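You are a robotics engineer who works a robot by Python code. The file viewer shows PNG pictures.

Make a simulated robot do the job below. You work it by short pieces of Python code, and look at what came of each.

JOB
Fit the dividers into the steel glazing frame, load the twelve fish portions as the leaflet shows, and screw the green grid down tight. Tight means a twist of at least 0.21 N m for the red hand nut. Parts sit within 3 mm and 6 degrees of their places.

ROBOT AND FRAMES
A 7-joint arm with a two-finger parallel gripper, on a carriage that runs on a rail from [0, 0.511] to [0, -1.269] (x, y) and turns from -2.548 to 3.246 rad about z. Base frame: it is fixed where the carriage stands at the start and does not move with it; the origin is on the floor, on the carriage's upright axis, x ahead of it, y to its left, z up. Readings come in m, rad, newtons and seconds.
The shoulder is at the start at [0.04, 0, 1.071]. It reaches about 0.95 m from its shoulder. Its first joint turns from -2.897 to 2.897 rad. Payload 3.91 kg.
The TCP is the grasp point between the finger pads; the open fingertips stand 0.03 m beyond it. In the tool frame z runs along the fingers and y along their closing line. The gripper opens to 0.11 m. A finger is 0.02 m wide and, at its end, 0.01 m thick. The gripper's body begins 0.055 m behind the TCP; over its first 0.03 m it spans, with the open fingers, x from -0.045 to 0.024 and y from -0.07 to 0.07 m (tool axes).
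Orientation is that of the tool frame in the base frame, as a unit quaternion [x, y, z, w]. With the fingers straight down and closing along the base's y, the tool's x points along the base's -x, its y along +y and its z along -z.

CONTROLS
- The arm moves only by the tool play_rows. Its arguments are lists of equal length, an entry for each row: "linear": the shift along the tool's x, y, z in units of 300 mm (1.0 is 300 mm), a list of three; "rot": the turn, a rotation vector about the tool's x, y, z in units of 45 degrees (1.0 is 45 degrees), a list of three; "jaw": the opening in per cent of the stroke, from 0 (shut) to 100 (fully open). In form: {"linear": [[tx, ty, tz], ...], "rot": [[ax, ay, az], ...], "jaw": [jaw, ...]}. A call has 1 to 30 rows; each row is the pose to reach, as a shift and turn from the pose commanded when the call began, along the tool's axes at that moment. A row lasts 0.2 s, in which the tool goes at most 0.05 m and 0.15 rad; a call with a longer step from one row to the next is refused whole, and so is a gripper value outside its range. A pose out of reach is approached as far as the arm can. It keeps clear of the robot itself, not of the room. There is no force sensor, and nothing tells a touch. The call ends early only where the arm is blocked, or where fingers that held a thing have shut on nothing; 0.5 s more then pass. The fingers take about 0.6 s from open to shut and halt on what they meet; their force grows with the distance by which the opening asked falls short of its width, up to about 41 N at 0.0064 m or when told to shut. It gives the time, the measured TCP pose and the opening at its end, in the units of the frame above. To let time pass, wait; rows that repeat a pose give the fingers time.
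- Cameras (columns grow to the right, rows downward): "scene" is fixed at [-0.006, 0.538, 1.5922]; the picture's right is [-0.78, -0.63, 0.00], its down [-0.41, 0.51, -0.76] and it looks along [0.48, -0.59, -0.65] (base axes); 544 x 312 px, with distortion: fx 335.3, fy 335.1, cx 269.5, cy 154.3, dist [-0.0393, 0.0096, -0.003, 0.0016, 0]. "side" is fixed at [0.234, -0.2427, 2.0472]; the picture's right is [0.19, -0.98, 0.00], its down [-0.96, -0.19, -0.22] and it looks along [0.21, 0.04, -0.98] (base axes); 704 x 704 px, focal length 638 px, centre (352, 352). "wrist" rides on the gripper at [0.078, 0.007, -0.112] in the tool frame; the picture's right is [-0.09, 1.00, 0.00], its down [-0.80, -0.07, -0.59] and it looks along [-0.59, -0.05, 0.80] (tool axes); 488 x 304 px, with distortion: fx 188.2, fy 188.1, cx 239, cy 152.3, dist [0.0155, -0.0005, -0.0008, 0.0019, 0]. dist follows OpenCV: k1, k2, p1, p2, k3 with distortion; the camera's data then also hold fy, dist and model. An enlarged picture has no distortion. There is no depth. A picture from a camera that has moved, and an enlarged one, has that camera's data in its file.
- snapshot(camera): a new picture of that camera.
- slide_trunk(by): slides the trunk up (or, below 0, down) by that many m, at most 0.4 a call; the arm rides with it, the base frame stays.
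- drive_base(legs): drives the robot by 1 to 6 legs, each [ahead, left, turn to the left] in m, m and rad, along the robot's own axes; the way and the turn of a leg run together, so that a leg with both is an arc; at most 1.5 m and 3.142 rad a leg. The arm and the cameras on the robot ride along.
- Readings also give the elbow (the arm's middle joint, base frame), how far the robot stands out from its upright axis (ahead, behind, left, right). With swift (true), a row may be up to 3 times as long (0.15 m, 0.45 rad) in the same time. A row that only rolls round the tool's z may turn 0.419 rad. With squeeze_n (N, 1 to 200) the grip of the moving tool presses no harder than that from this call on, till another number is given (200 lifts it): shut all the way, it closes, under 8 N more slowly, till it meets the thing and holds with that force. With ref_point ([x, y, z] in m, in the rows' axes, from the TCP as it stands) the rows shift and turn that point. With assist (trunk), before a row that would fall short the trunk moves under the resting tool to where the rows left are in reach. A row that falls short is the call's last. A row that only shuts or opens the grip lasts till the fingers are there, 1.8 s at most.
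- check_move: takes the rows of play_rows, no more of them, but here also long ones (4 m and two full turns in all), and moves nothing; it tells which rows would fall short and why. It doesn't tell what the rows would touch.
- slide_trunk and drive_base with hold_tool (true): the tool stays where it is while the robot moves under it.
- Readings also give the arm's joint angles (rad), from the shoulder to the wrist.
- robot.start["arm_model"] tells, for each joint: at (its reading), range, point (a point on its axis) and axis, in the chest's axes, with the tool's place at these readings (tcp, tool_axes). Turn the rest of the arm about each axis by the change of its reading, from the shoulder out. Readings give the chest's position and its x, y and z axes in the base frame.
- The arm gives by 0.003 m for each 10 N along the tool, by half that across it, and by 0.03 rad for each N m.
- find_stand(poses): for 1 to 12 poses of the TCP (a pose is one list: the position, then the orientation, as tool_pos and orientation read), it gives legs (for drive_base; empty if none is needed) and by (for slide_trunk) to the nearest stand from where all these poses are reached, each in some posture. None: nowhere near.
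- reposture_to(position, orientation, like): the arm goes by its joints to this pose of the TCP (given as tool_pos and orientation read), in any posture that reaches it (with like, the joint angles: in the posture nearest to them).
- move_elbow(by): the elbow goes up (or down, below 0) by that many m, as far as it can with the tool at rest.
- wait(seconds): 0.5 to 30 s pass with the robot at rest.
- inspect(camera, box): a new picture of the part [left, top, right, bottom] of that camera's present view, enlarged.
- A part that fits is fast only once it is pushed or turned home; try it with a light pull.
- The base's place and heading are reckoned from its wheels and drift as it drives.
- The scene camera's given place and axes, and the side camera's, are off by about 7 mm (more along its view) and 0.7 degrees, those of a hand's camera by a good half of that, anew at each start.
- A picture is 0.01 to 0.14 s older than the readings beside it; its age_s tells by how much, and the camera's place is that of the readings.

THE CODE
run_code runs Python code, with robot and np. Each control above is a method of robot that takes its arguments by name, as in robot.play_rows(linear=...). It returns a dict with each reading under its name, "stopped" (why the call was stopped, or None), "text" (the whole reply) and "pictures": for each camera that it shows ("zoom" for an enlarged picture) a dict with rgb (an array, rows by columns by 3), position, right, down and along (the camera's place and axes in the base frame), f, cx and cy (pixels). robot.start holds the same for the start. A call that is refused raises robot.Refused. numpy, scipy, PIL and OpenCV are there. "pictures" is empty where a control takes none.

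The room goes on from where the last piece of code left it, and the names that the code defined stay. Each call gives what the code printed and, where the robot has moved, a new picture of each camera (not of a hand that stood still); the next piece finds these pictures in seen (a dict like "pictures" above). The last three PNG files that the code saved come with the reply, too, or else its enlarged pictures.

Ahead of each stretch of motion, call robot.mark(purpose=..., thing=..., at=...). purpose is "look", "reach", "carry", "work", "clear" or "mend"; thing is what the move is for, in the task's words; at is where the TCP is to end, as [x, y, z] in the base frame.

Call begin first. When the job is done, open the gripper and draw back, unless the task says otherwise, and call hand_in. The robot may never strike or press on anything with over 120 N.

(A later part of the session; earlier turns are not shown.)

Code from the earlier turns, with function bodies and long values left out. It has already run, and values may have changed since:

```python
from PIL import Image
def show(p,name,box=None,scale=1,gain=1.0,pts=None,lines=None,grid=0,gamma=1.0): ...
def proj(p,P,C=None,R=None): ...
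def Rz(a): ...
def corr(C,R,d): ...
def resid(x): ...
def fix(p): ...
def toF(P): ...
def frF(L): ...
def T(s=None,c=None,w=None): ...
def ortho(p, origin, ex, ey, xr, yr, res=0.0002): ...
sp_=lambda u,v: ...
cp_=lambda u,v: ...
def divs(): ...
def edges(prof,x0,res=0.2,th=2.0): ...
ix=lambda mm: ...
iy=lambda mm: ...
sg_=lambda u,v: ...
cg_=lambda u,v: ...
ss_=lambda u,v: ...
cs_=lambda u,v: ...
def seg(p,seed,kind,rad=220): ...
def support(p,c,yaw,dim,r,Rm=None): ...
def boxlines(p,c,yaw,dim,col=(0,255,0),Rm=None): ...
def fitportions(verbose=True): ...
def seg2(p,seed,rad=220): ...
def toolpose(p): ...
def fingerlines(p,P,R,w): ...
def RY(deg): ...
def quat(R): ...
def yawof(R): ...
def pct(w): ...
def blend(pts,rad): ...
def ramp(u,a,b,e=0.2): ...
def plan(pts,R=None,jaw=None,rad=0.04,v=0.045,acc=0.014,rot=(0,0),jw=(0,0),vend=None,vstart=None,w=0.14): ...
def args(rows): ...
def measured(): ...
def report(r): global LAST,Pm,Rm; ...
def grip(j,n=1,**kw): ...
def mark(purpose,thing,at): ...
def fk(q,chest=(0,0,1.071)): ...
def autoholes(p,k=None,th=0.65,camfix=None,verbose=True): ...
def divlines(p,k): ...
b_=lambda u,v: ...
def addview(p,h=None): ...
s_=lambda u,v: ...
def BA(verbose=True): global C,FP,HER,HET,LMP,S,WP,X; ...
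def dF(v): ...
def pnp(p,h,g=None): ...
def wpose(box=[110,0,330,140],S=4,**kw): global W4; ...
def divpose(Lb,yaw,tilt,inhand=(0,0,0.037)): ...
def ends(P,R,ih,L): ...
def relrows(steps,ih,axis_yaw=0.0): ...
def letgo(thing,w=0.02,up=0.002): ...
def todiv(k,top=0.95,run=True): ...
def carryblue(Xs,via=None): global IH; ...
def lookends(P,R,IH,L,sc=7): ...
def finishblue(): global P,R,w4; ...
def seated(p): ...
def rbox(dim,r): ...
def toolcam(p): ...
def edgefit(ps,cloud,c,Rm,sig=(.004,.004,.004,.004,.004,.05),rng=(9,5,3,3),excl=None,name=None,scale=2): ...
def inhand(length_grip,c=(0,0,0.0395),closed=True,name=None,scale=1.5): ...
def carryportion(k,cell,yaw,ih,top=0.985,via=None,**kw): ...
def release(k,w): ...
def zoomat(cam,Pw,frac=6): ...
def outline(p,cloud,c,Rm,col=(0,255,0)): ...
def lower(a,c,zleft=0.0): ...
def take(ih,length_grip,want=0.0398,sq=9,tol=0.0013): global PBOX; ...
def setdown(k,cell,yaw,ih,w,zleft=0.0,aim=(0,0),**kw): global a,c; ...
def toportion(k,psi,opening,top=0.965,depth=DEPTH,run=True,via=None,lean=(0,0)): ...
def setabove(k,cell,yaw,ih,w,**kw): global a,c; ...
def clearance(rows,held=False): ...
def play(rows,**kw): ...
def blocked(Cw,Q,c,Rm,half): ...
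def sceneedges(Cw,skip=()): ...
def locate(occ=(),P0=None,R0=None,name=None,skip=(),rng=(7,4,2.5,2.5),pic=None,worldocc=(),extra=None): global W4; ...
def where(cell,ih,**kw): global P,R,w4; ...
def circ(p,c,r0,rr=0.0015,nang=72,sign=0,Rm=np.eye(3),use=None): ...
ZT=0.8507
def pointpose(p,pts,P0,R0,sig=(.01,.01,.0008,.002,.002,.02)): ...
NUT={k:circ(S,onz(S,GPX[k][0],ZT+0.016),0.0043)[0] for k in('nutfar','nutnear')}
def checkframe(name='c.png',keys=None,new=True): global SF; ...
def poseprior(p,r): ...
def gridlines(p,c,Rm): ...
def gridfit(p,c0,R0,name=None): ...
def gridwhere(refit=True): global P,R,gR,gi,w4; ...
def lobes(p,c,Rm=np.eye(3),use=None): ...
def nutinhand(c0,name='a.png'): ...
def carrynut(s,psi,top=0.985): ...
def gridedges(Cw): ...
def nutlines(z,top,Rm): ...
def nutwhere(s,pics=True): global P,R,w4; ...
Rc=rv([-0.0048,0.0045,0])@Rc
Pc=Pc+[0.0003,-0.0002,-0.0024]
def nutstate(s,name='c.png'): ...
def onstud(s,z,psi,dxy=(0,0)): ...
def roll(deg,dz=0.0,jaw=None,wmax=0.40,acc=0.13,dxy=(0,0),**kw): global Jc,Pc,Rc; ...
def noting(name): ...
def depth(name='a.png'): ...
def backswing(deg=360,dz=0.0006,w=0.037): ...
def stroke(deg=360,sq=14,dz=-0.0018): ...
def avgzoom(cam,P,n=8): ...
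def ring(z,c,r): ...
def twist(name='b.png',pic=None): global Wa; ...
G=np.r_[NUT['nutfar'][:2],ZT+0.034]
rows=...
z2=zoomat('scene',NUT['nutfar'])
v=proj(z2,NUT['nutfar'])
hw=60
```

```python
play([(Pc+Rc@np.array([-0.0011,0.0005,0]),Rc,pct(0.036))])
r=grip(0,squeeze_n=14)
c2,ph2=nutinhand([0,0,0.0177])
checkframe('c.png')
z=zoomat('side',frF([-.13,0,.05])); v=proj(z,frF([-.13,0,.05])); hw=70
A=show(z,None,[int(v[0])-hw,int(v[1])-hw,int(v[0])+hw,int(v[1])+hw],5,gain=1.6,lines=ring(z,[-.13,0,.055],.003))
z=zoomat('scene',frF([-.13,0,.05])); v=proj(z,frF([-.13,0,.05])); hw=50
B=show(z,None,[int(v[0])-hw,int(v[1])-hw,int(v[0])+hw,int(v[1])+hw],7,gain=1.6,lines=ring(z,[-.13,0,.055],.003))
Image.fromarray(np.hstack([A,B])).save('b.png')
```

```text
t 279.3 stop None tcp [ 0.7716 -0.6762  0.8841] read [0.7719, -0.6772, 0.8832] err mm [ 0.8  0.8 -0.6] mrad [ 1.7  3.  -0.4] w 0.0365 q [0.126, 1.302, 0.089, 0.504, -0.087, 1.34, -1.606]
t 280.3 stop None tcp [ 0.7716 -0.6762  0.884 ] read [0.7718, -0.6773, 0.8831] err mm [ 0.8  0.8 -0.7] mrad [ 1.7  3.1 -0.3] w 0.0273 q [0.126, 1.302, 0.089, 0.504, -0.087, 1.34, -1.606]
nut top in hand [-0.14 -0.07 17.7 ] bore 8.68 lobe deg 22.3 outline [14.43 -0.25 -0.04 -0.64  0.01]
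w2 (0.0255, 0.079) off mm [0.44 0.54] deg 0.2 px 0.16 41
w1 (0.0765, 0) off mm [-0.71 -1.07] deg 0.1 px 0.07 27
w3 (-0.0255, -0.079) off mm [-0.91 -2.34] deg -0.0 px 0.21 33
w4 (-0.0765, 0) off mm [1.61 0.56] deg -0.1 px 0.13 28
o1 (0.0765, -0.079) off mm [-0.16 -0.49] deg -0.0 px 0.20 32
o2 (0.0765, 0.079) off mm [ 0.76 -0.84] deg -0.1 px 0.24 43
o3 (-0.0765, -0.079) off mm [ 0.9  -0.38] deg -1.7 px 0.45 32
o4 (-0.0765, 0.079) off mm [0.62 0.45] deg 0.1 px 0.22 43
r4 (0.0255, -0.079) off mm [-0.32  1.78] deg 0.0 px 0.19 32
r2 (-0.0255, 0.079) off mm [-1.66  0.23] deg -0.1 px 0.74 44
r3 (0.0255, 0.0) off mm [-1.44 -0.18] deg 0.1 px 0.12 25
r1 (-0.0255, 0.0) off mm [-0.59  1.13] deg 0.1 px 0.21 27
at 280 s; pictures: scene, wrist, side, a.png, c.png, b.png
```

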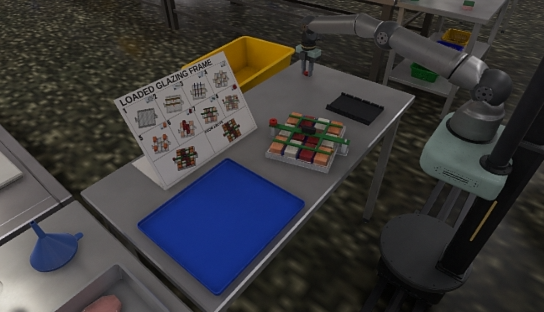

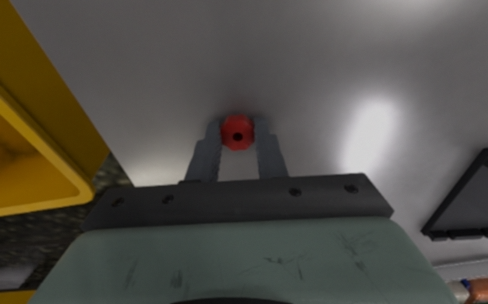

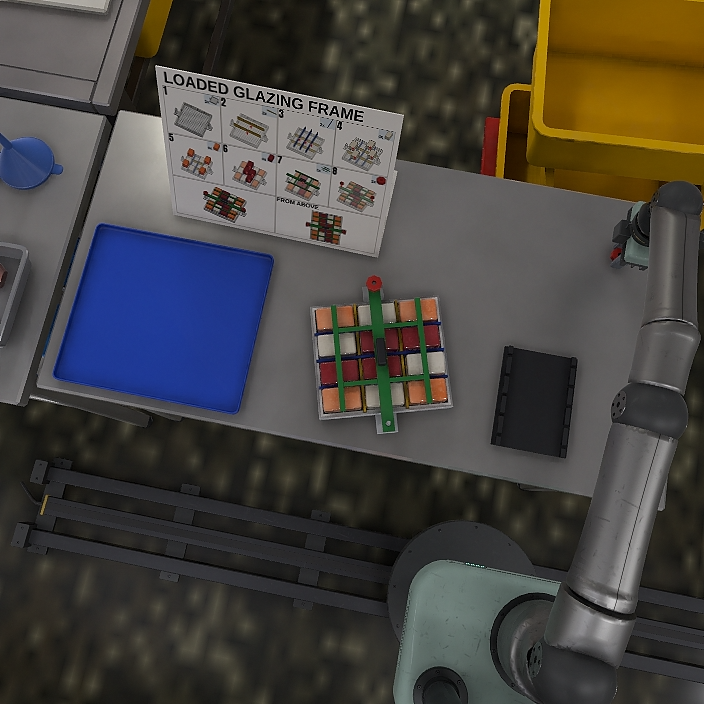

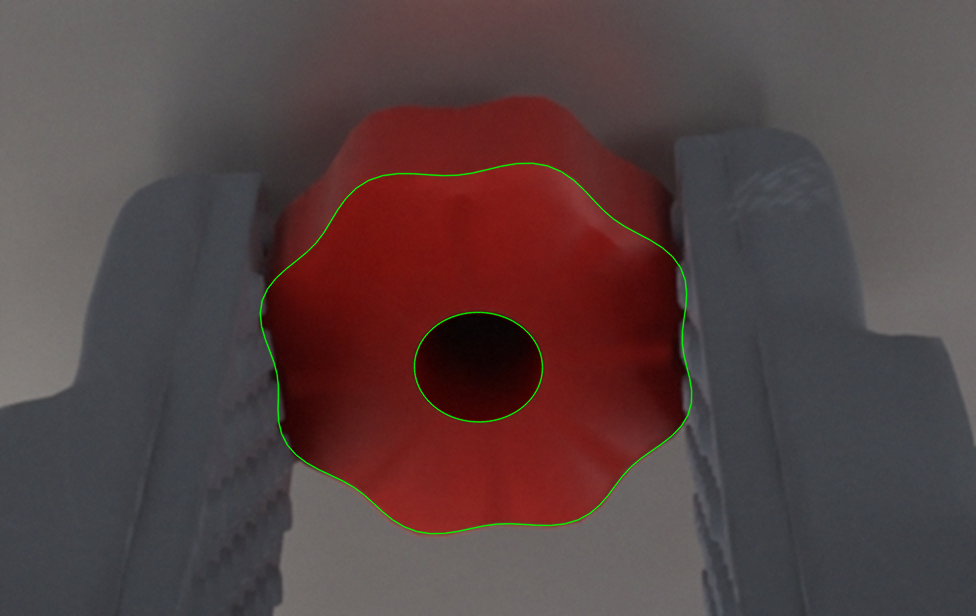

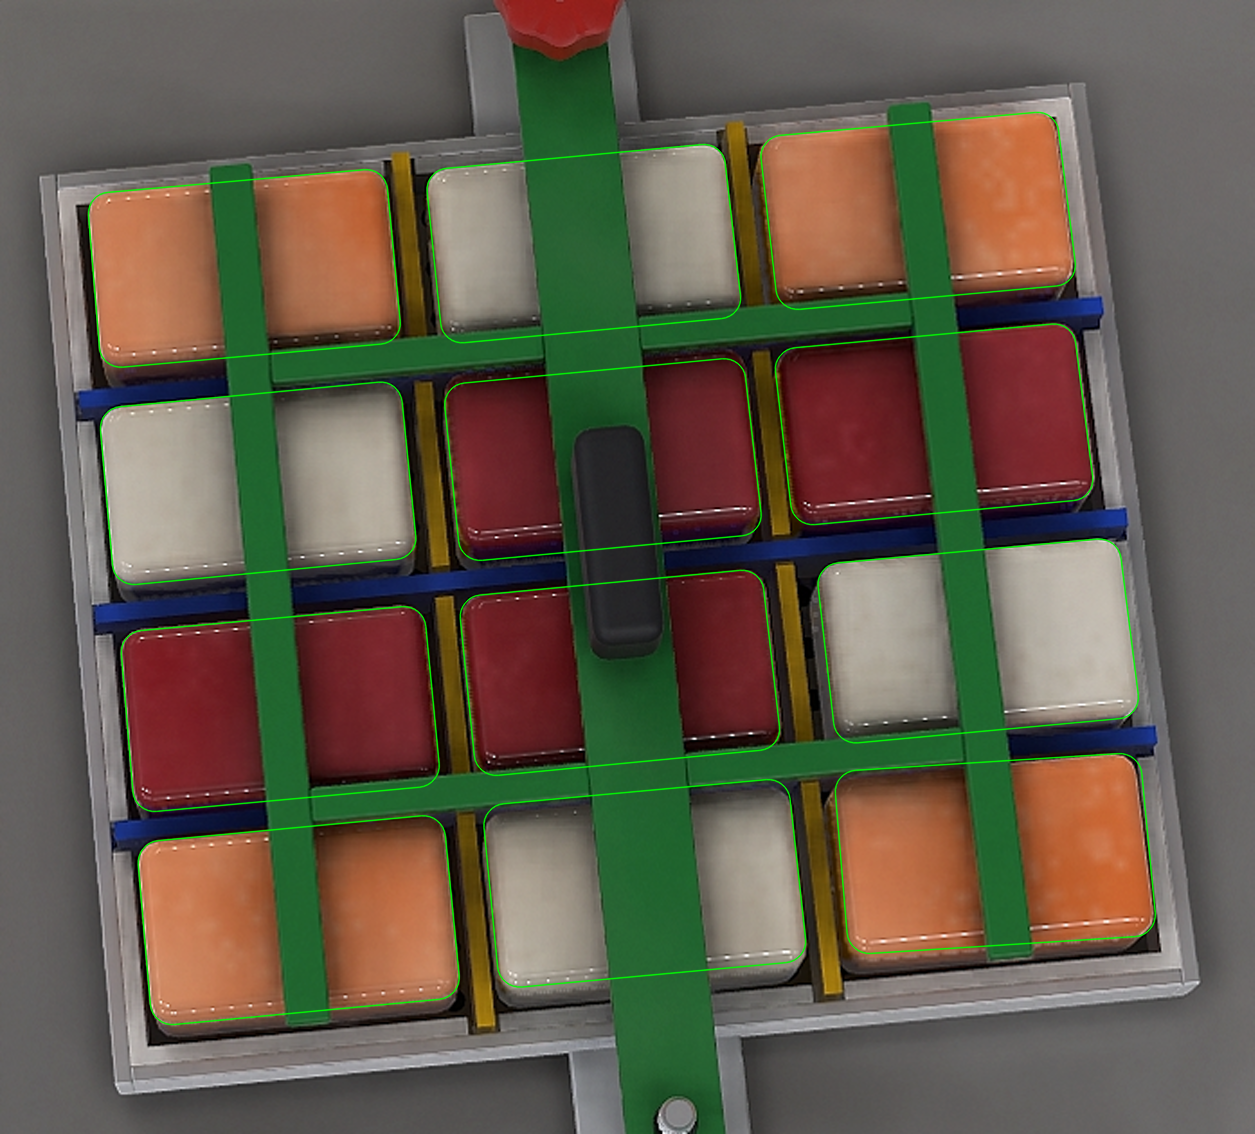

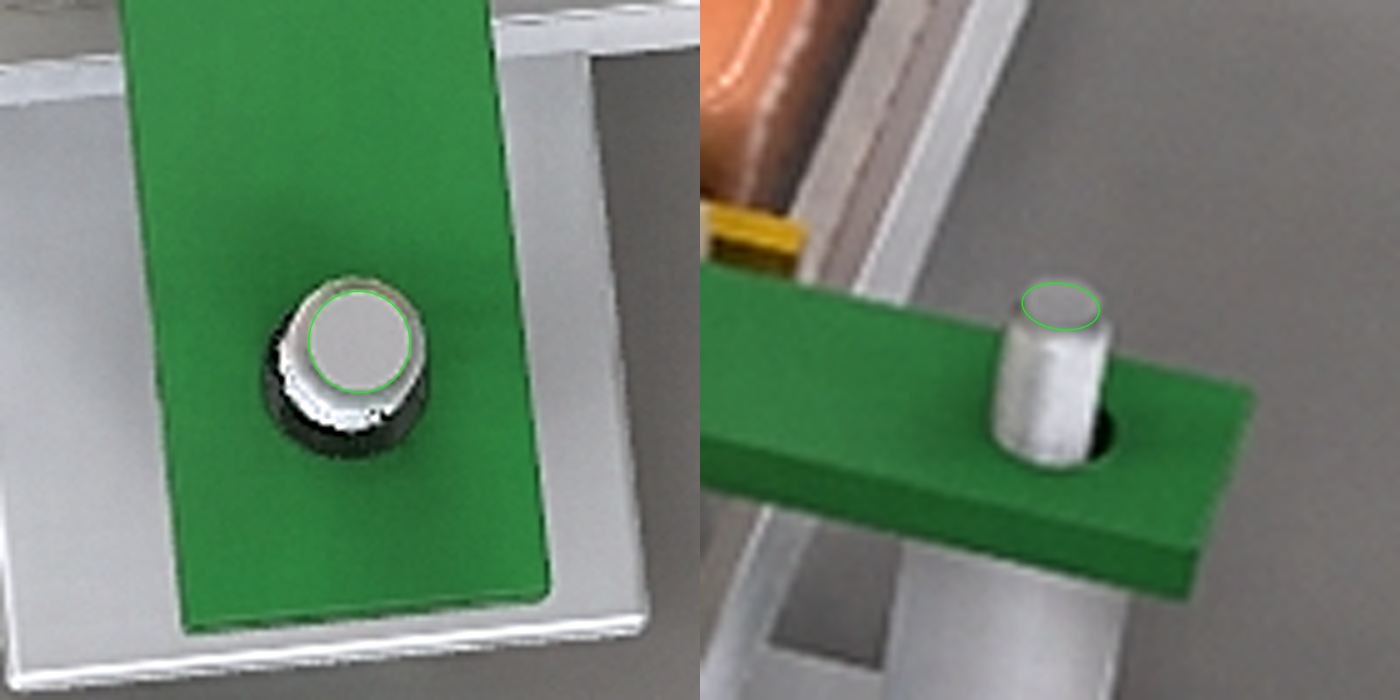

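```python
ni=np.array([-0.0002,0,0.0178]); nb=ni+[0,0,0.017]; SIDE=-1
def carryrows(psi):
    Rh=RY(psi); Ph=frF([-0.13,0,0.0585])-Rh@nb
    return plan([[Pc[0],Pc[1],0.935],[Ph[0],Ph[1],0.99],Ph],Rh,rad=[(0.04,0.10),(0.08,0.03)],rot=(0.03,0.03),vstart=(0.006,0.012),vend=(0.01,0.005))
for psi in (200,218,228,238):
    rows=carryrows(psi); P_,R_,j=rows[-1]
    sub=rows[3::4]+[rows[-1]]+[(P_,R_@Rz(np.radians(a)),j) for a in (90,180,270,315,360,380,400,410)]
    print(psi,len(rows),robot.check_move(**args(rows))['text'],'|',len(rows[3::4])+1,robot.check_move(**args(sub))['text'])
print(np.array([np.r_[toF(r[0])*1000,yawof(r[1])] for r in rows]).round(0))
```

```text
200 22 every row is in reach | 6 every row is in reach
218 24 every row is in reach | 7 every row is in reach
228 25 every row is in reach | 7 every row is in reach
238 27 every row is in reach | 7 every row is in reach
[[ 158. -488.   36.   87.]
 [ 156. -484.   55.   87.]
 [ 142. -460.   75.   89.]
 [ 122. -427.   85.   95.]
 [ 107. -401.   89.  103.]
 [  95. -381.   91.  111.]
 [  83. -361.   93.  118.]
 [  72. -341.   95.  126.]
 [  60. -321.   98.  134.]
 [  48. -302.  100.  142.]
 [  36. -282.  102.  149.]
 [  25. -262.  104.  157.]
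 [  13. -242.  107.  165.]
 [   1. -222.  109.  173.]
 [ -10. -202.  111. -180.]
 [ -22. -183.  113. -172.]
 [ -34. -163.  116. -164.]
 [ -45. -143.  118. -156.]
 [ -57. -123.  120. -148.]
 [ -69. -103.  122. -141.]
 [ -82.  -81.  125. -133.]
 [-101.  -49.  128. -126.]
 [-119.  -18.  125. -122.]
 [-129.   -2.  112. -122.]
 [-130.    0.  102. -122.]
 [-130.    0.   97. -122.]
 [-130.    0.   93. -122.]]
at 280 s; pictures: scene, wrist, side
```

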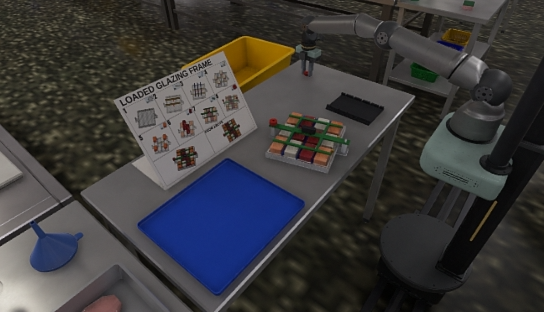

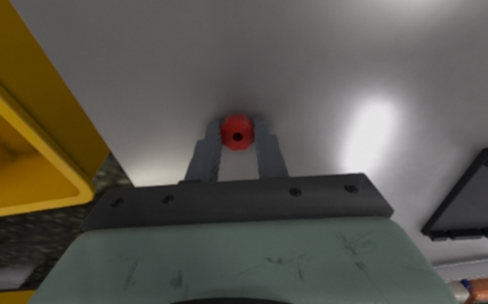

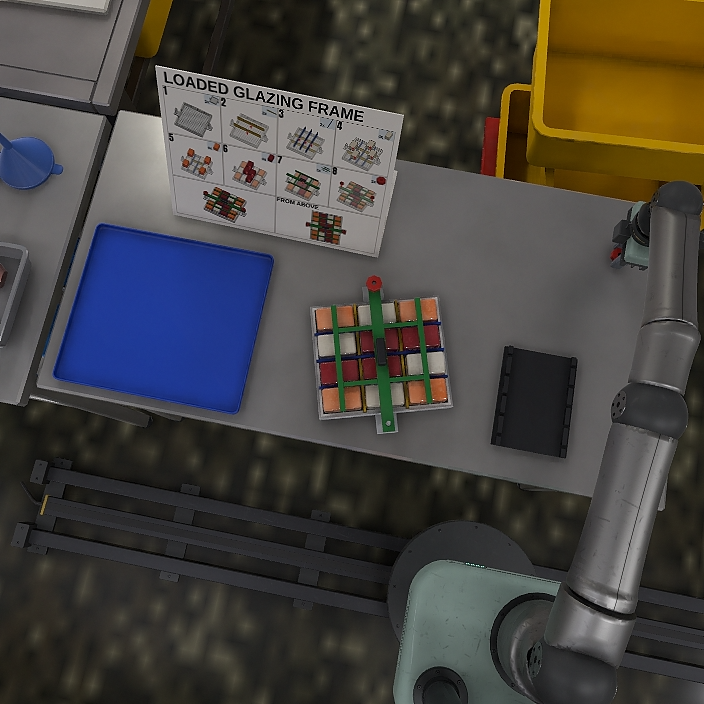

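```python
rows=carryrows(236)
mark('carry','red hand nut',rows[-1][0]-[0,0,0.011])
play(rows)
nutstate(-1); nutinhand([0,0,0.0178]); twist()
```

```text
rows 26 leaflet clearance 0.236 every row is in reach
t 286.0 stop None tcp [ 0.3565 -0.2902  0.9471] read [0.3571, -0.2907, 0.9457] err mm [ 0.9  0.7 -2.3] mrad [ 4.3  0.1 -2.1] w 0.0272 q [-0.019, 0.609, 0.946, 2.04, -0.672, 0.834, -2.752]
   nut bottom joints [ 1.38  0.01 55.1 ] mean z 55.35 cmd [ 0.  -0.  58.5] psi -124.0 yaw lag mrad [-5.  -3.6 -2.1]
nut top in hand [-0.17 -0.07 17.8 ] bore 8.66 lobe deg 22.4 outline [14.57 -0.   -0.11 -0.61  0.01]
   fit ('px 0.47', 273)
   hand vs cmd mm [ 1.2   0.6  -2.37] mrad [ 1.5  0.4 -1.1] psi seen -124.07 cmd -124.00 grid top at tool z 47.86
at 286 s; pictures: scene, wrist, side, c.png, a.png, b.png
```

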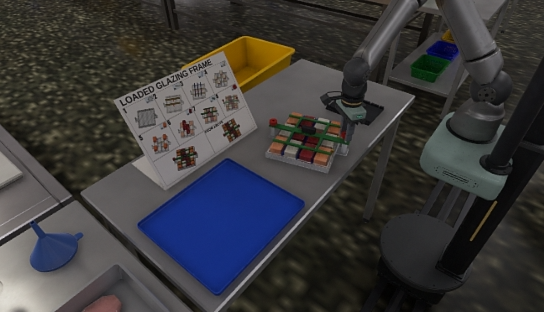

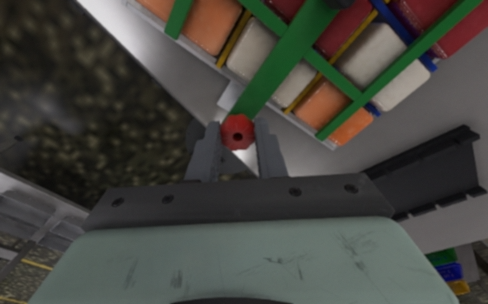

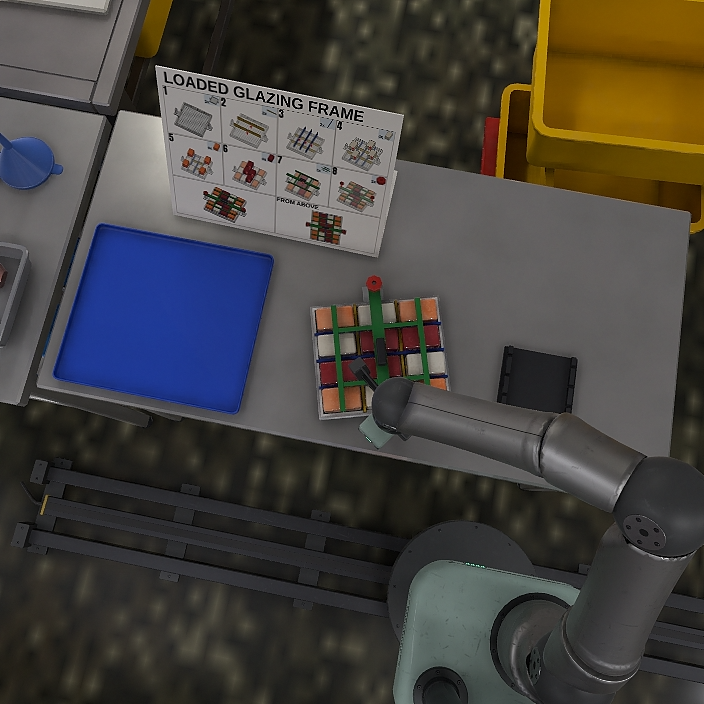

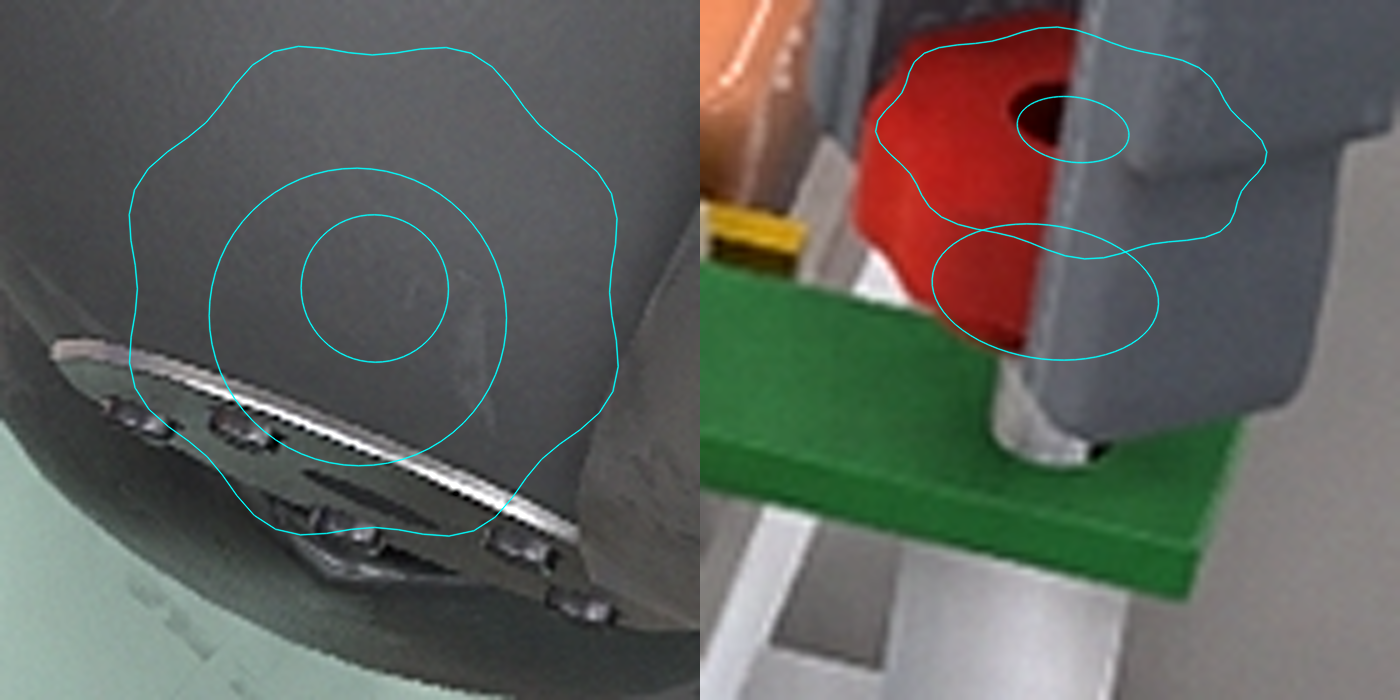

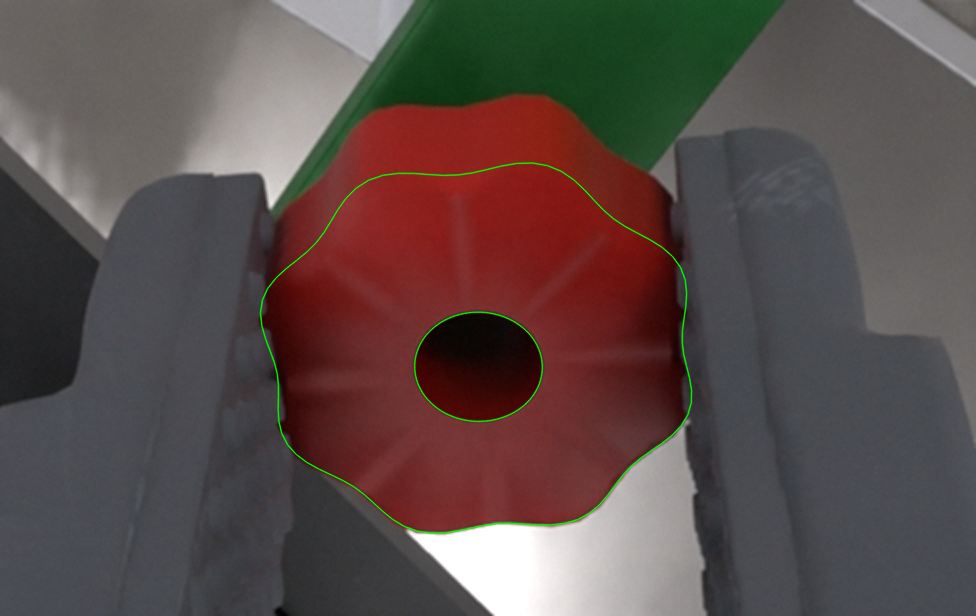

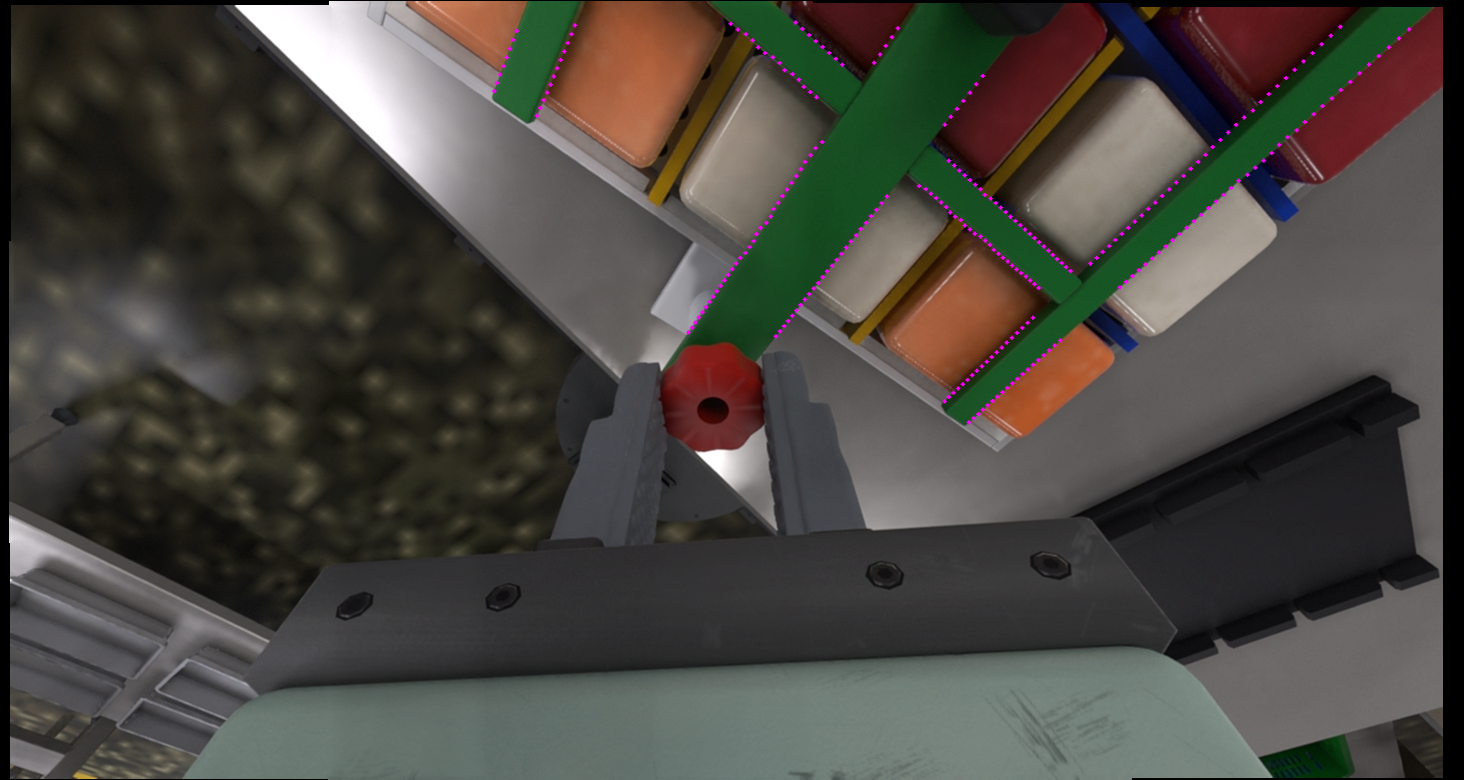

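```python
play([(*onstud(-1,z,236,(-0.0011,-0.0001)),0) for z in (0.058,0.0555,0.052,0.049)])
nutstate(-1); depth(ex=10.6); twist()
```

```text
t 287.0 stop None tcp [ 0.3537 -0.2922  0.9383] read [0.3563, -0.2911, 0.9387] err mm [-1.  -0.9 -1.7] mrad [ 4.   2.5 -1.7] w 0.0273 q [-0.028, 0.62, 0.934, 2.051, -0.689, 0.815, -2.74]
   nut bottom joints [-0.69  0.01 46.89] mean z 47.33 cmd [-1.1 -0.1 49. ] psi -124.0 yaw lag mrad [-1.2 -0.9 -1.7]
   nut in hand [-0.14 -0.1 ] bore 8.67 turned in fingers -0.2 deg stud tip below nut top 10.55
   fit ('px 0.48', 264)
   hand vs cmd mm [ 0.49 -0.13 -1.09] mrad [2.9 0.6 0.3] psi seen -123.98 cmd -124.00 grid top at tool z 39.65
at 287 s; pictures: scene, wrist, side, c.png, a.png, b.png
```

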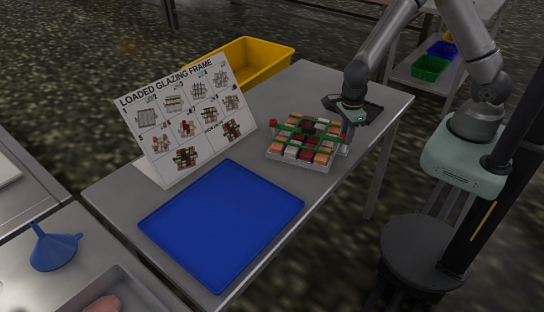

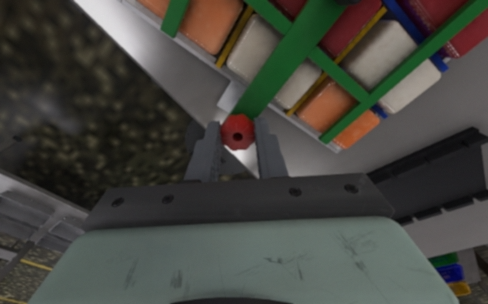

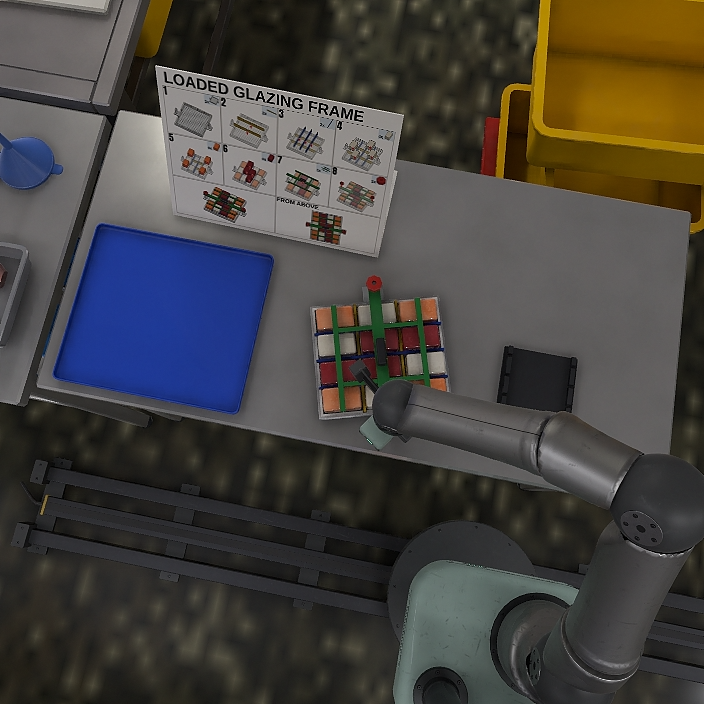

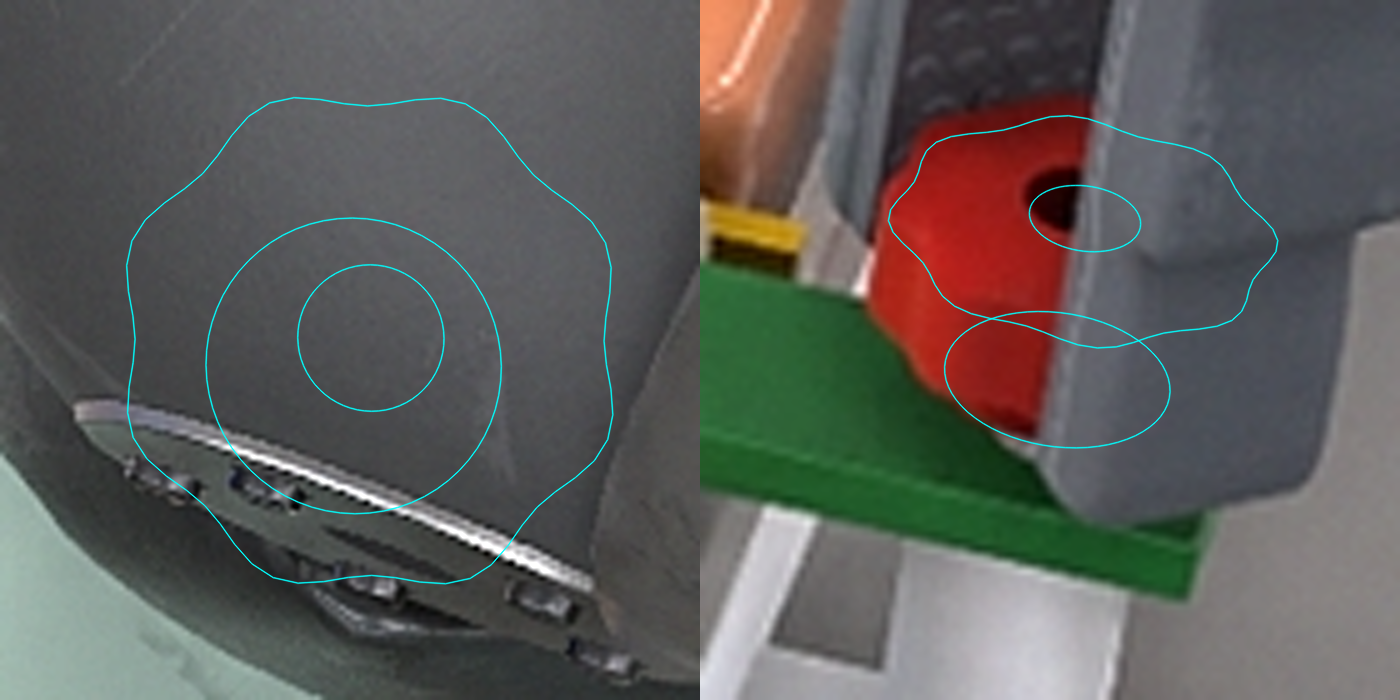

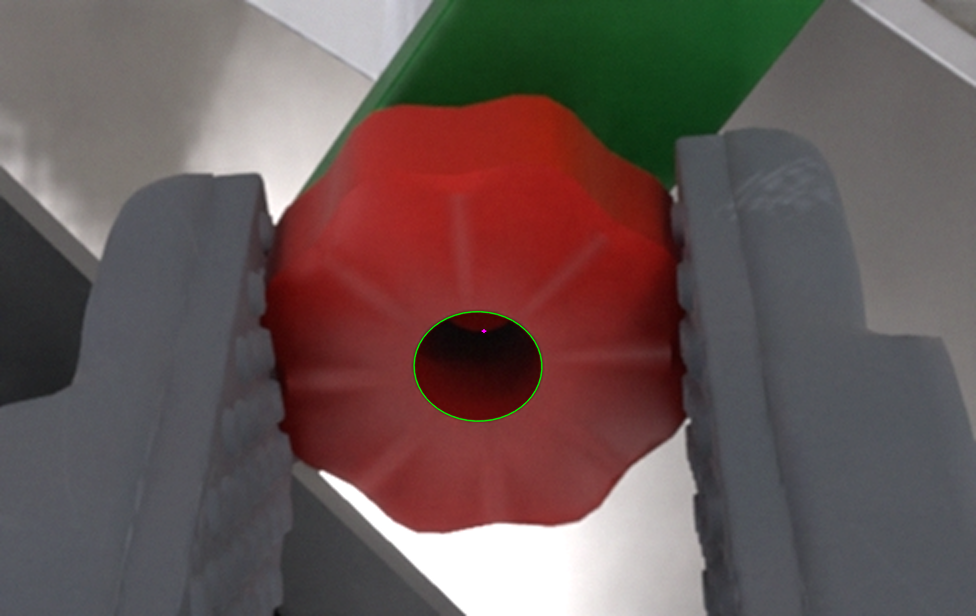

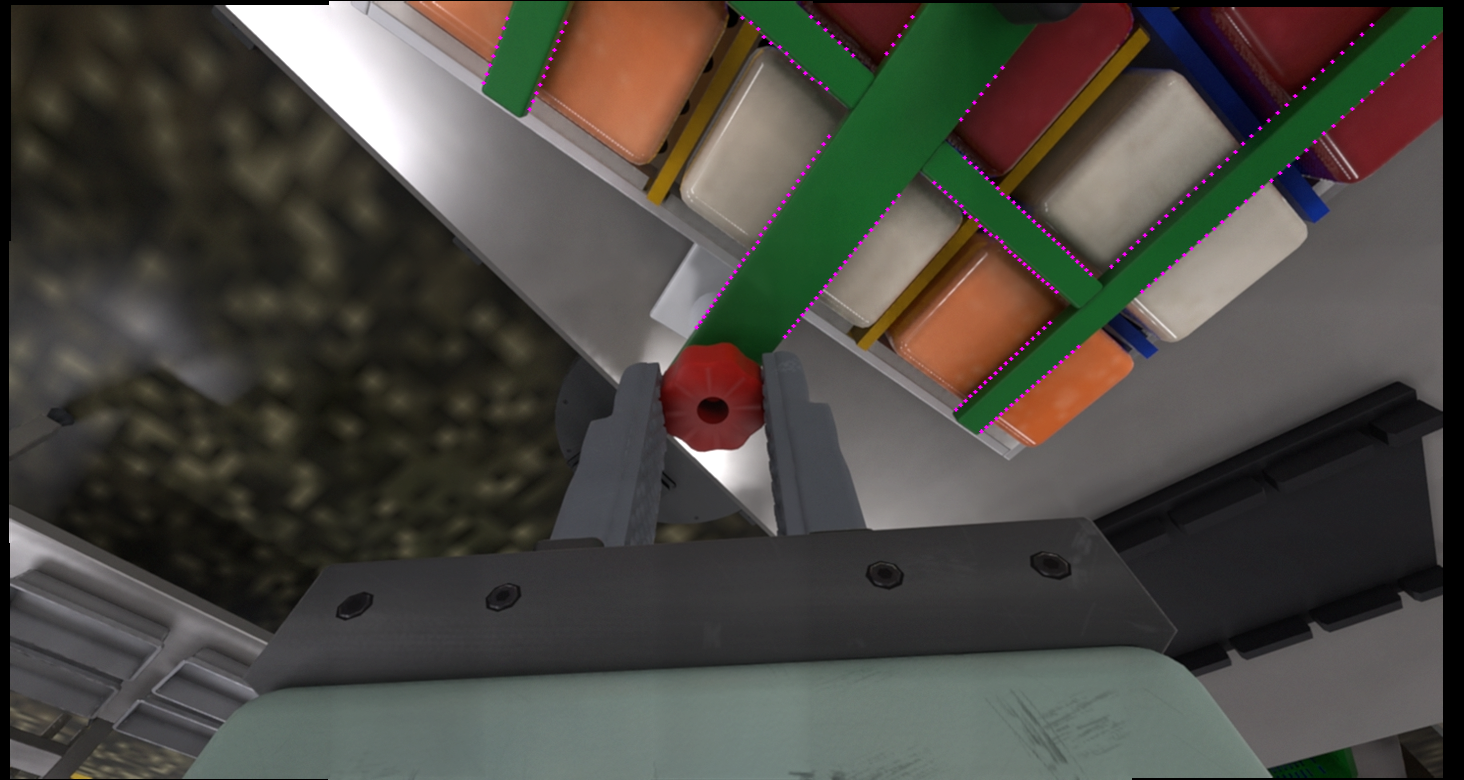

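```python
mark('work','red hand nut',Pc-[0,0,0.005])
roll(380,dz=-0.0022,dxy=(0.0005,0)); nutstate(-1); depth(ex=9.6);
```

```text
t 291.2 stop None tcp [ 0.3546 -0.2905  0.9367] read [0.3553, -0.291, 0.937] err mm [-0.5  0.7 -1.1] mrad [ 2.7 -2.  -5.5] w 0.0272 q [-1.335, 0.517, -0.675, 2.053, 0.482, 0.73, 2.88]
   nut bottom joints [-1.3  -0.19 44.91] mean z 45.56 cmd [-0.63 -0.04 46.8 ] psi -144.0 yaw lag mrad [-7.5 -6.3 -5.5]
   nut in hand [-0.28 -0.09] bore 8.68 turned in fingers -0.2 deg stud tip below nut top 9.10
at 291 s; pictures: scene, wrist, side, c.png, a.png
```

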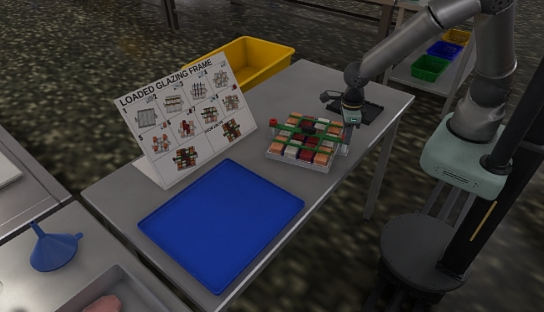

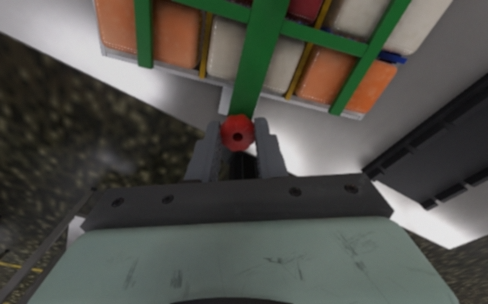

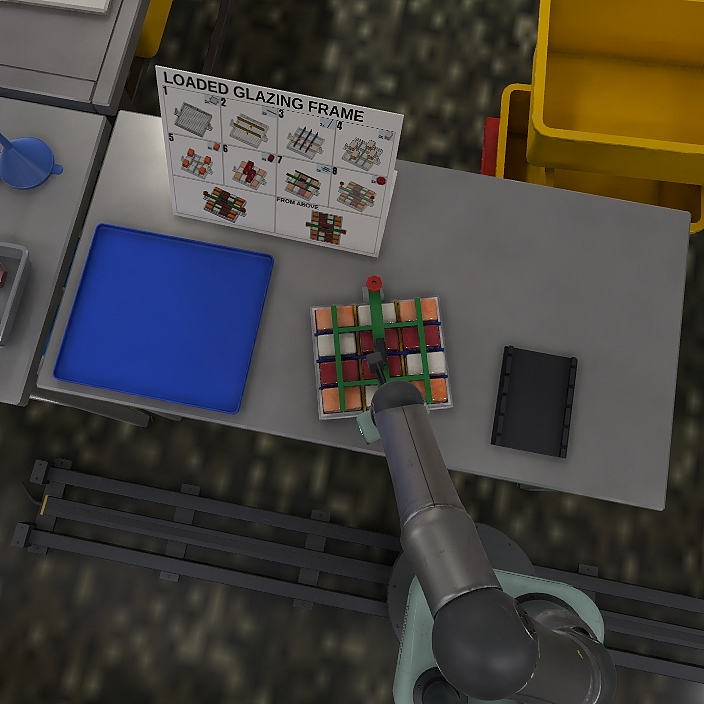

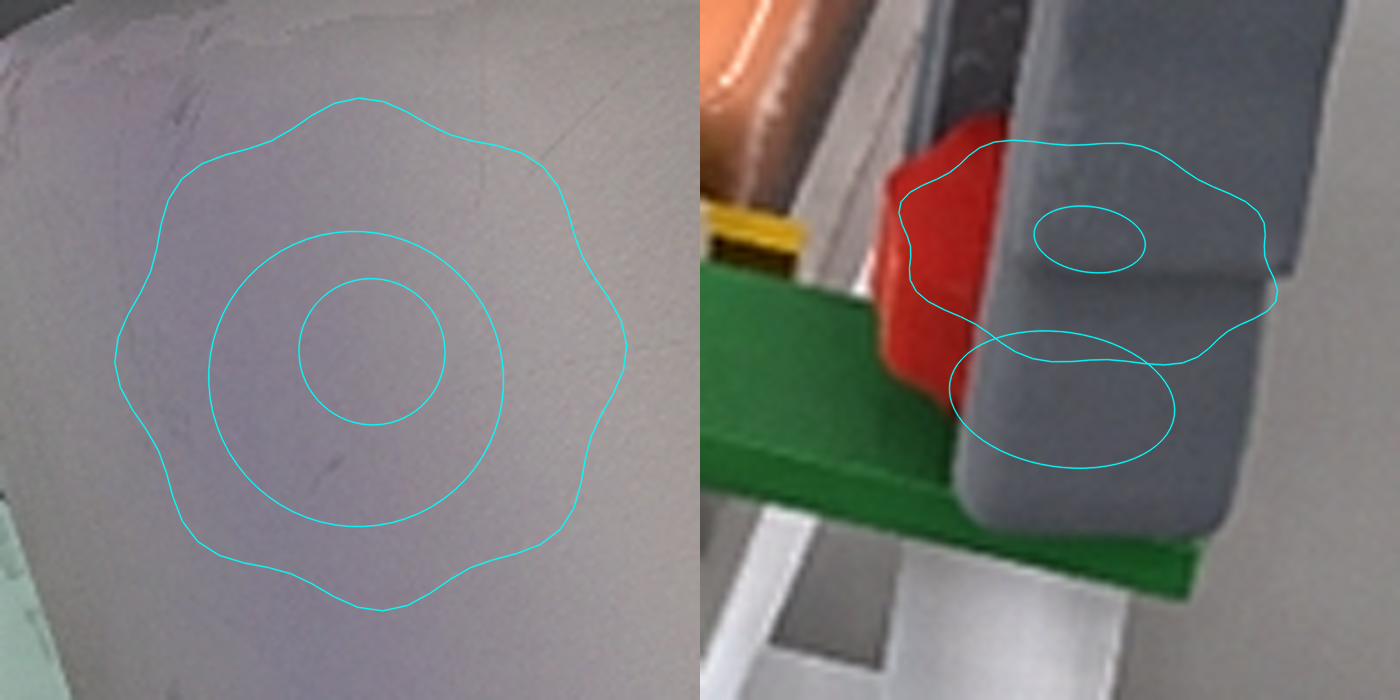

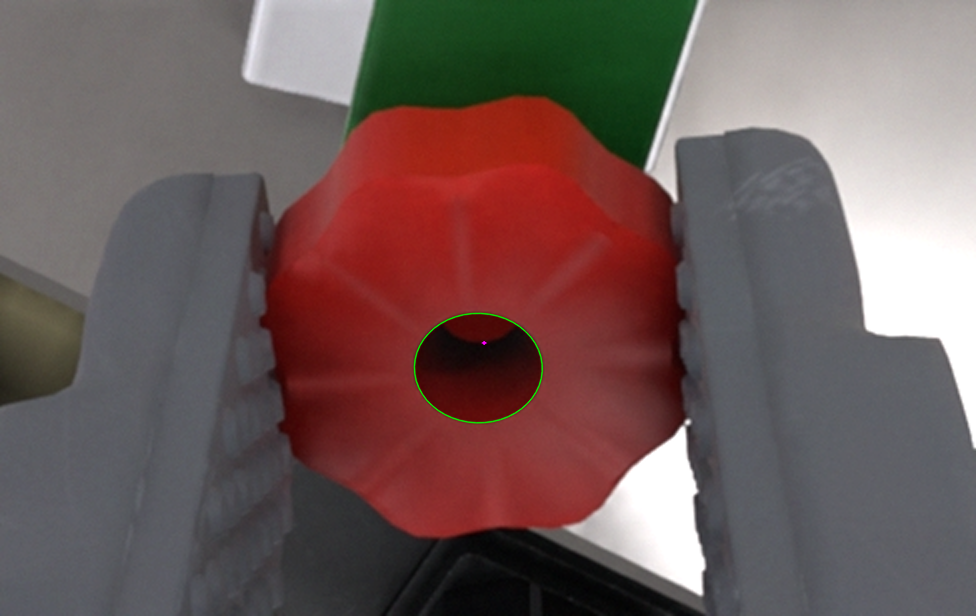

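```python
backswing(dz=0.001); d_,sl_,c_=depth('b.png',9.1); assert abs(sl_)<6 and np.abs(c_[:2]).max()<0.003
stroke(dz=-0.0016); nutstate(-1); depth(ex=8.0);
```

```text
t 291.9 stop None tcp [ 0.3539 -0.2918  0.9361] read [0.3547, -0.2908, 0.9357] err mm [-1.2 -0.6 -1.7] mrad [ 0.9 -2.6  2. ] w 0.0373 q [-1.333, 0.518, -0.672, 2.053, 0.482, 0.726, 2.873]
t 296.0 stop None tcp [ 0.3539 -0.2903  0.9375] read [0.3555, -0.2912, 0.9379] err mm [-1.2  0.8 -1.3] mrad [ 0.6 -1.7  6.8] w 0.0373 q [-0.106, 0.571, 0.827, 2.051, -0.607, 0.775, -2.466]
   nut in hand [-0.03 -0.34] bore 8.68 turned in fingers 0.2 deg stud tip below nut top 9.25
t 297.1 stop None tcp [ 0.3537 -0.2909  0.9375] read [0.3556, -0.2911, 0.9378] err mm [-1.4  0.2 -1.2] mrad [ 2.3 -1.2  0.7] w 0.0273 q [-0.108, 0.571, 0.826, 2.051, -0.606, 0.773, -2.461]
t 301.1 stop None tcp [ 0.3538 -0.2906  0.9353] read [0.356, -0.2903, 0.9357] err mm [-1.3  0.6 -1.8] mrad [ 2.7  0.4 -5.4] w 0.0272 q [-1.37, 0.534, -0.721, 2.051, 0.52, 0.744, 2.845]
   nut bottom joints [-1.12  0.01 44.62] mean z 44.58 cmd [-0.63 -0.04 46.2 ] psi -144.0 yaw lag mrad [-4.8 -6.3 -5.4]
   nut in hand [-0.24 -0.07] bore 8.65 turned in fingers -0.3 deg stud tip below nut top 7.95
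at 301 s; pictures: scene, wrist, side, b.png, c.png, a.png
```

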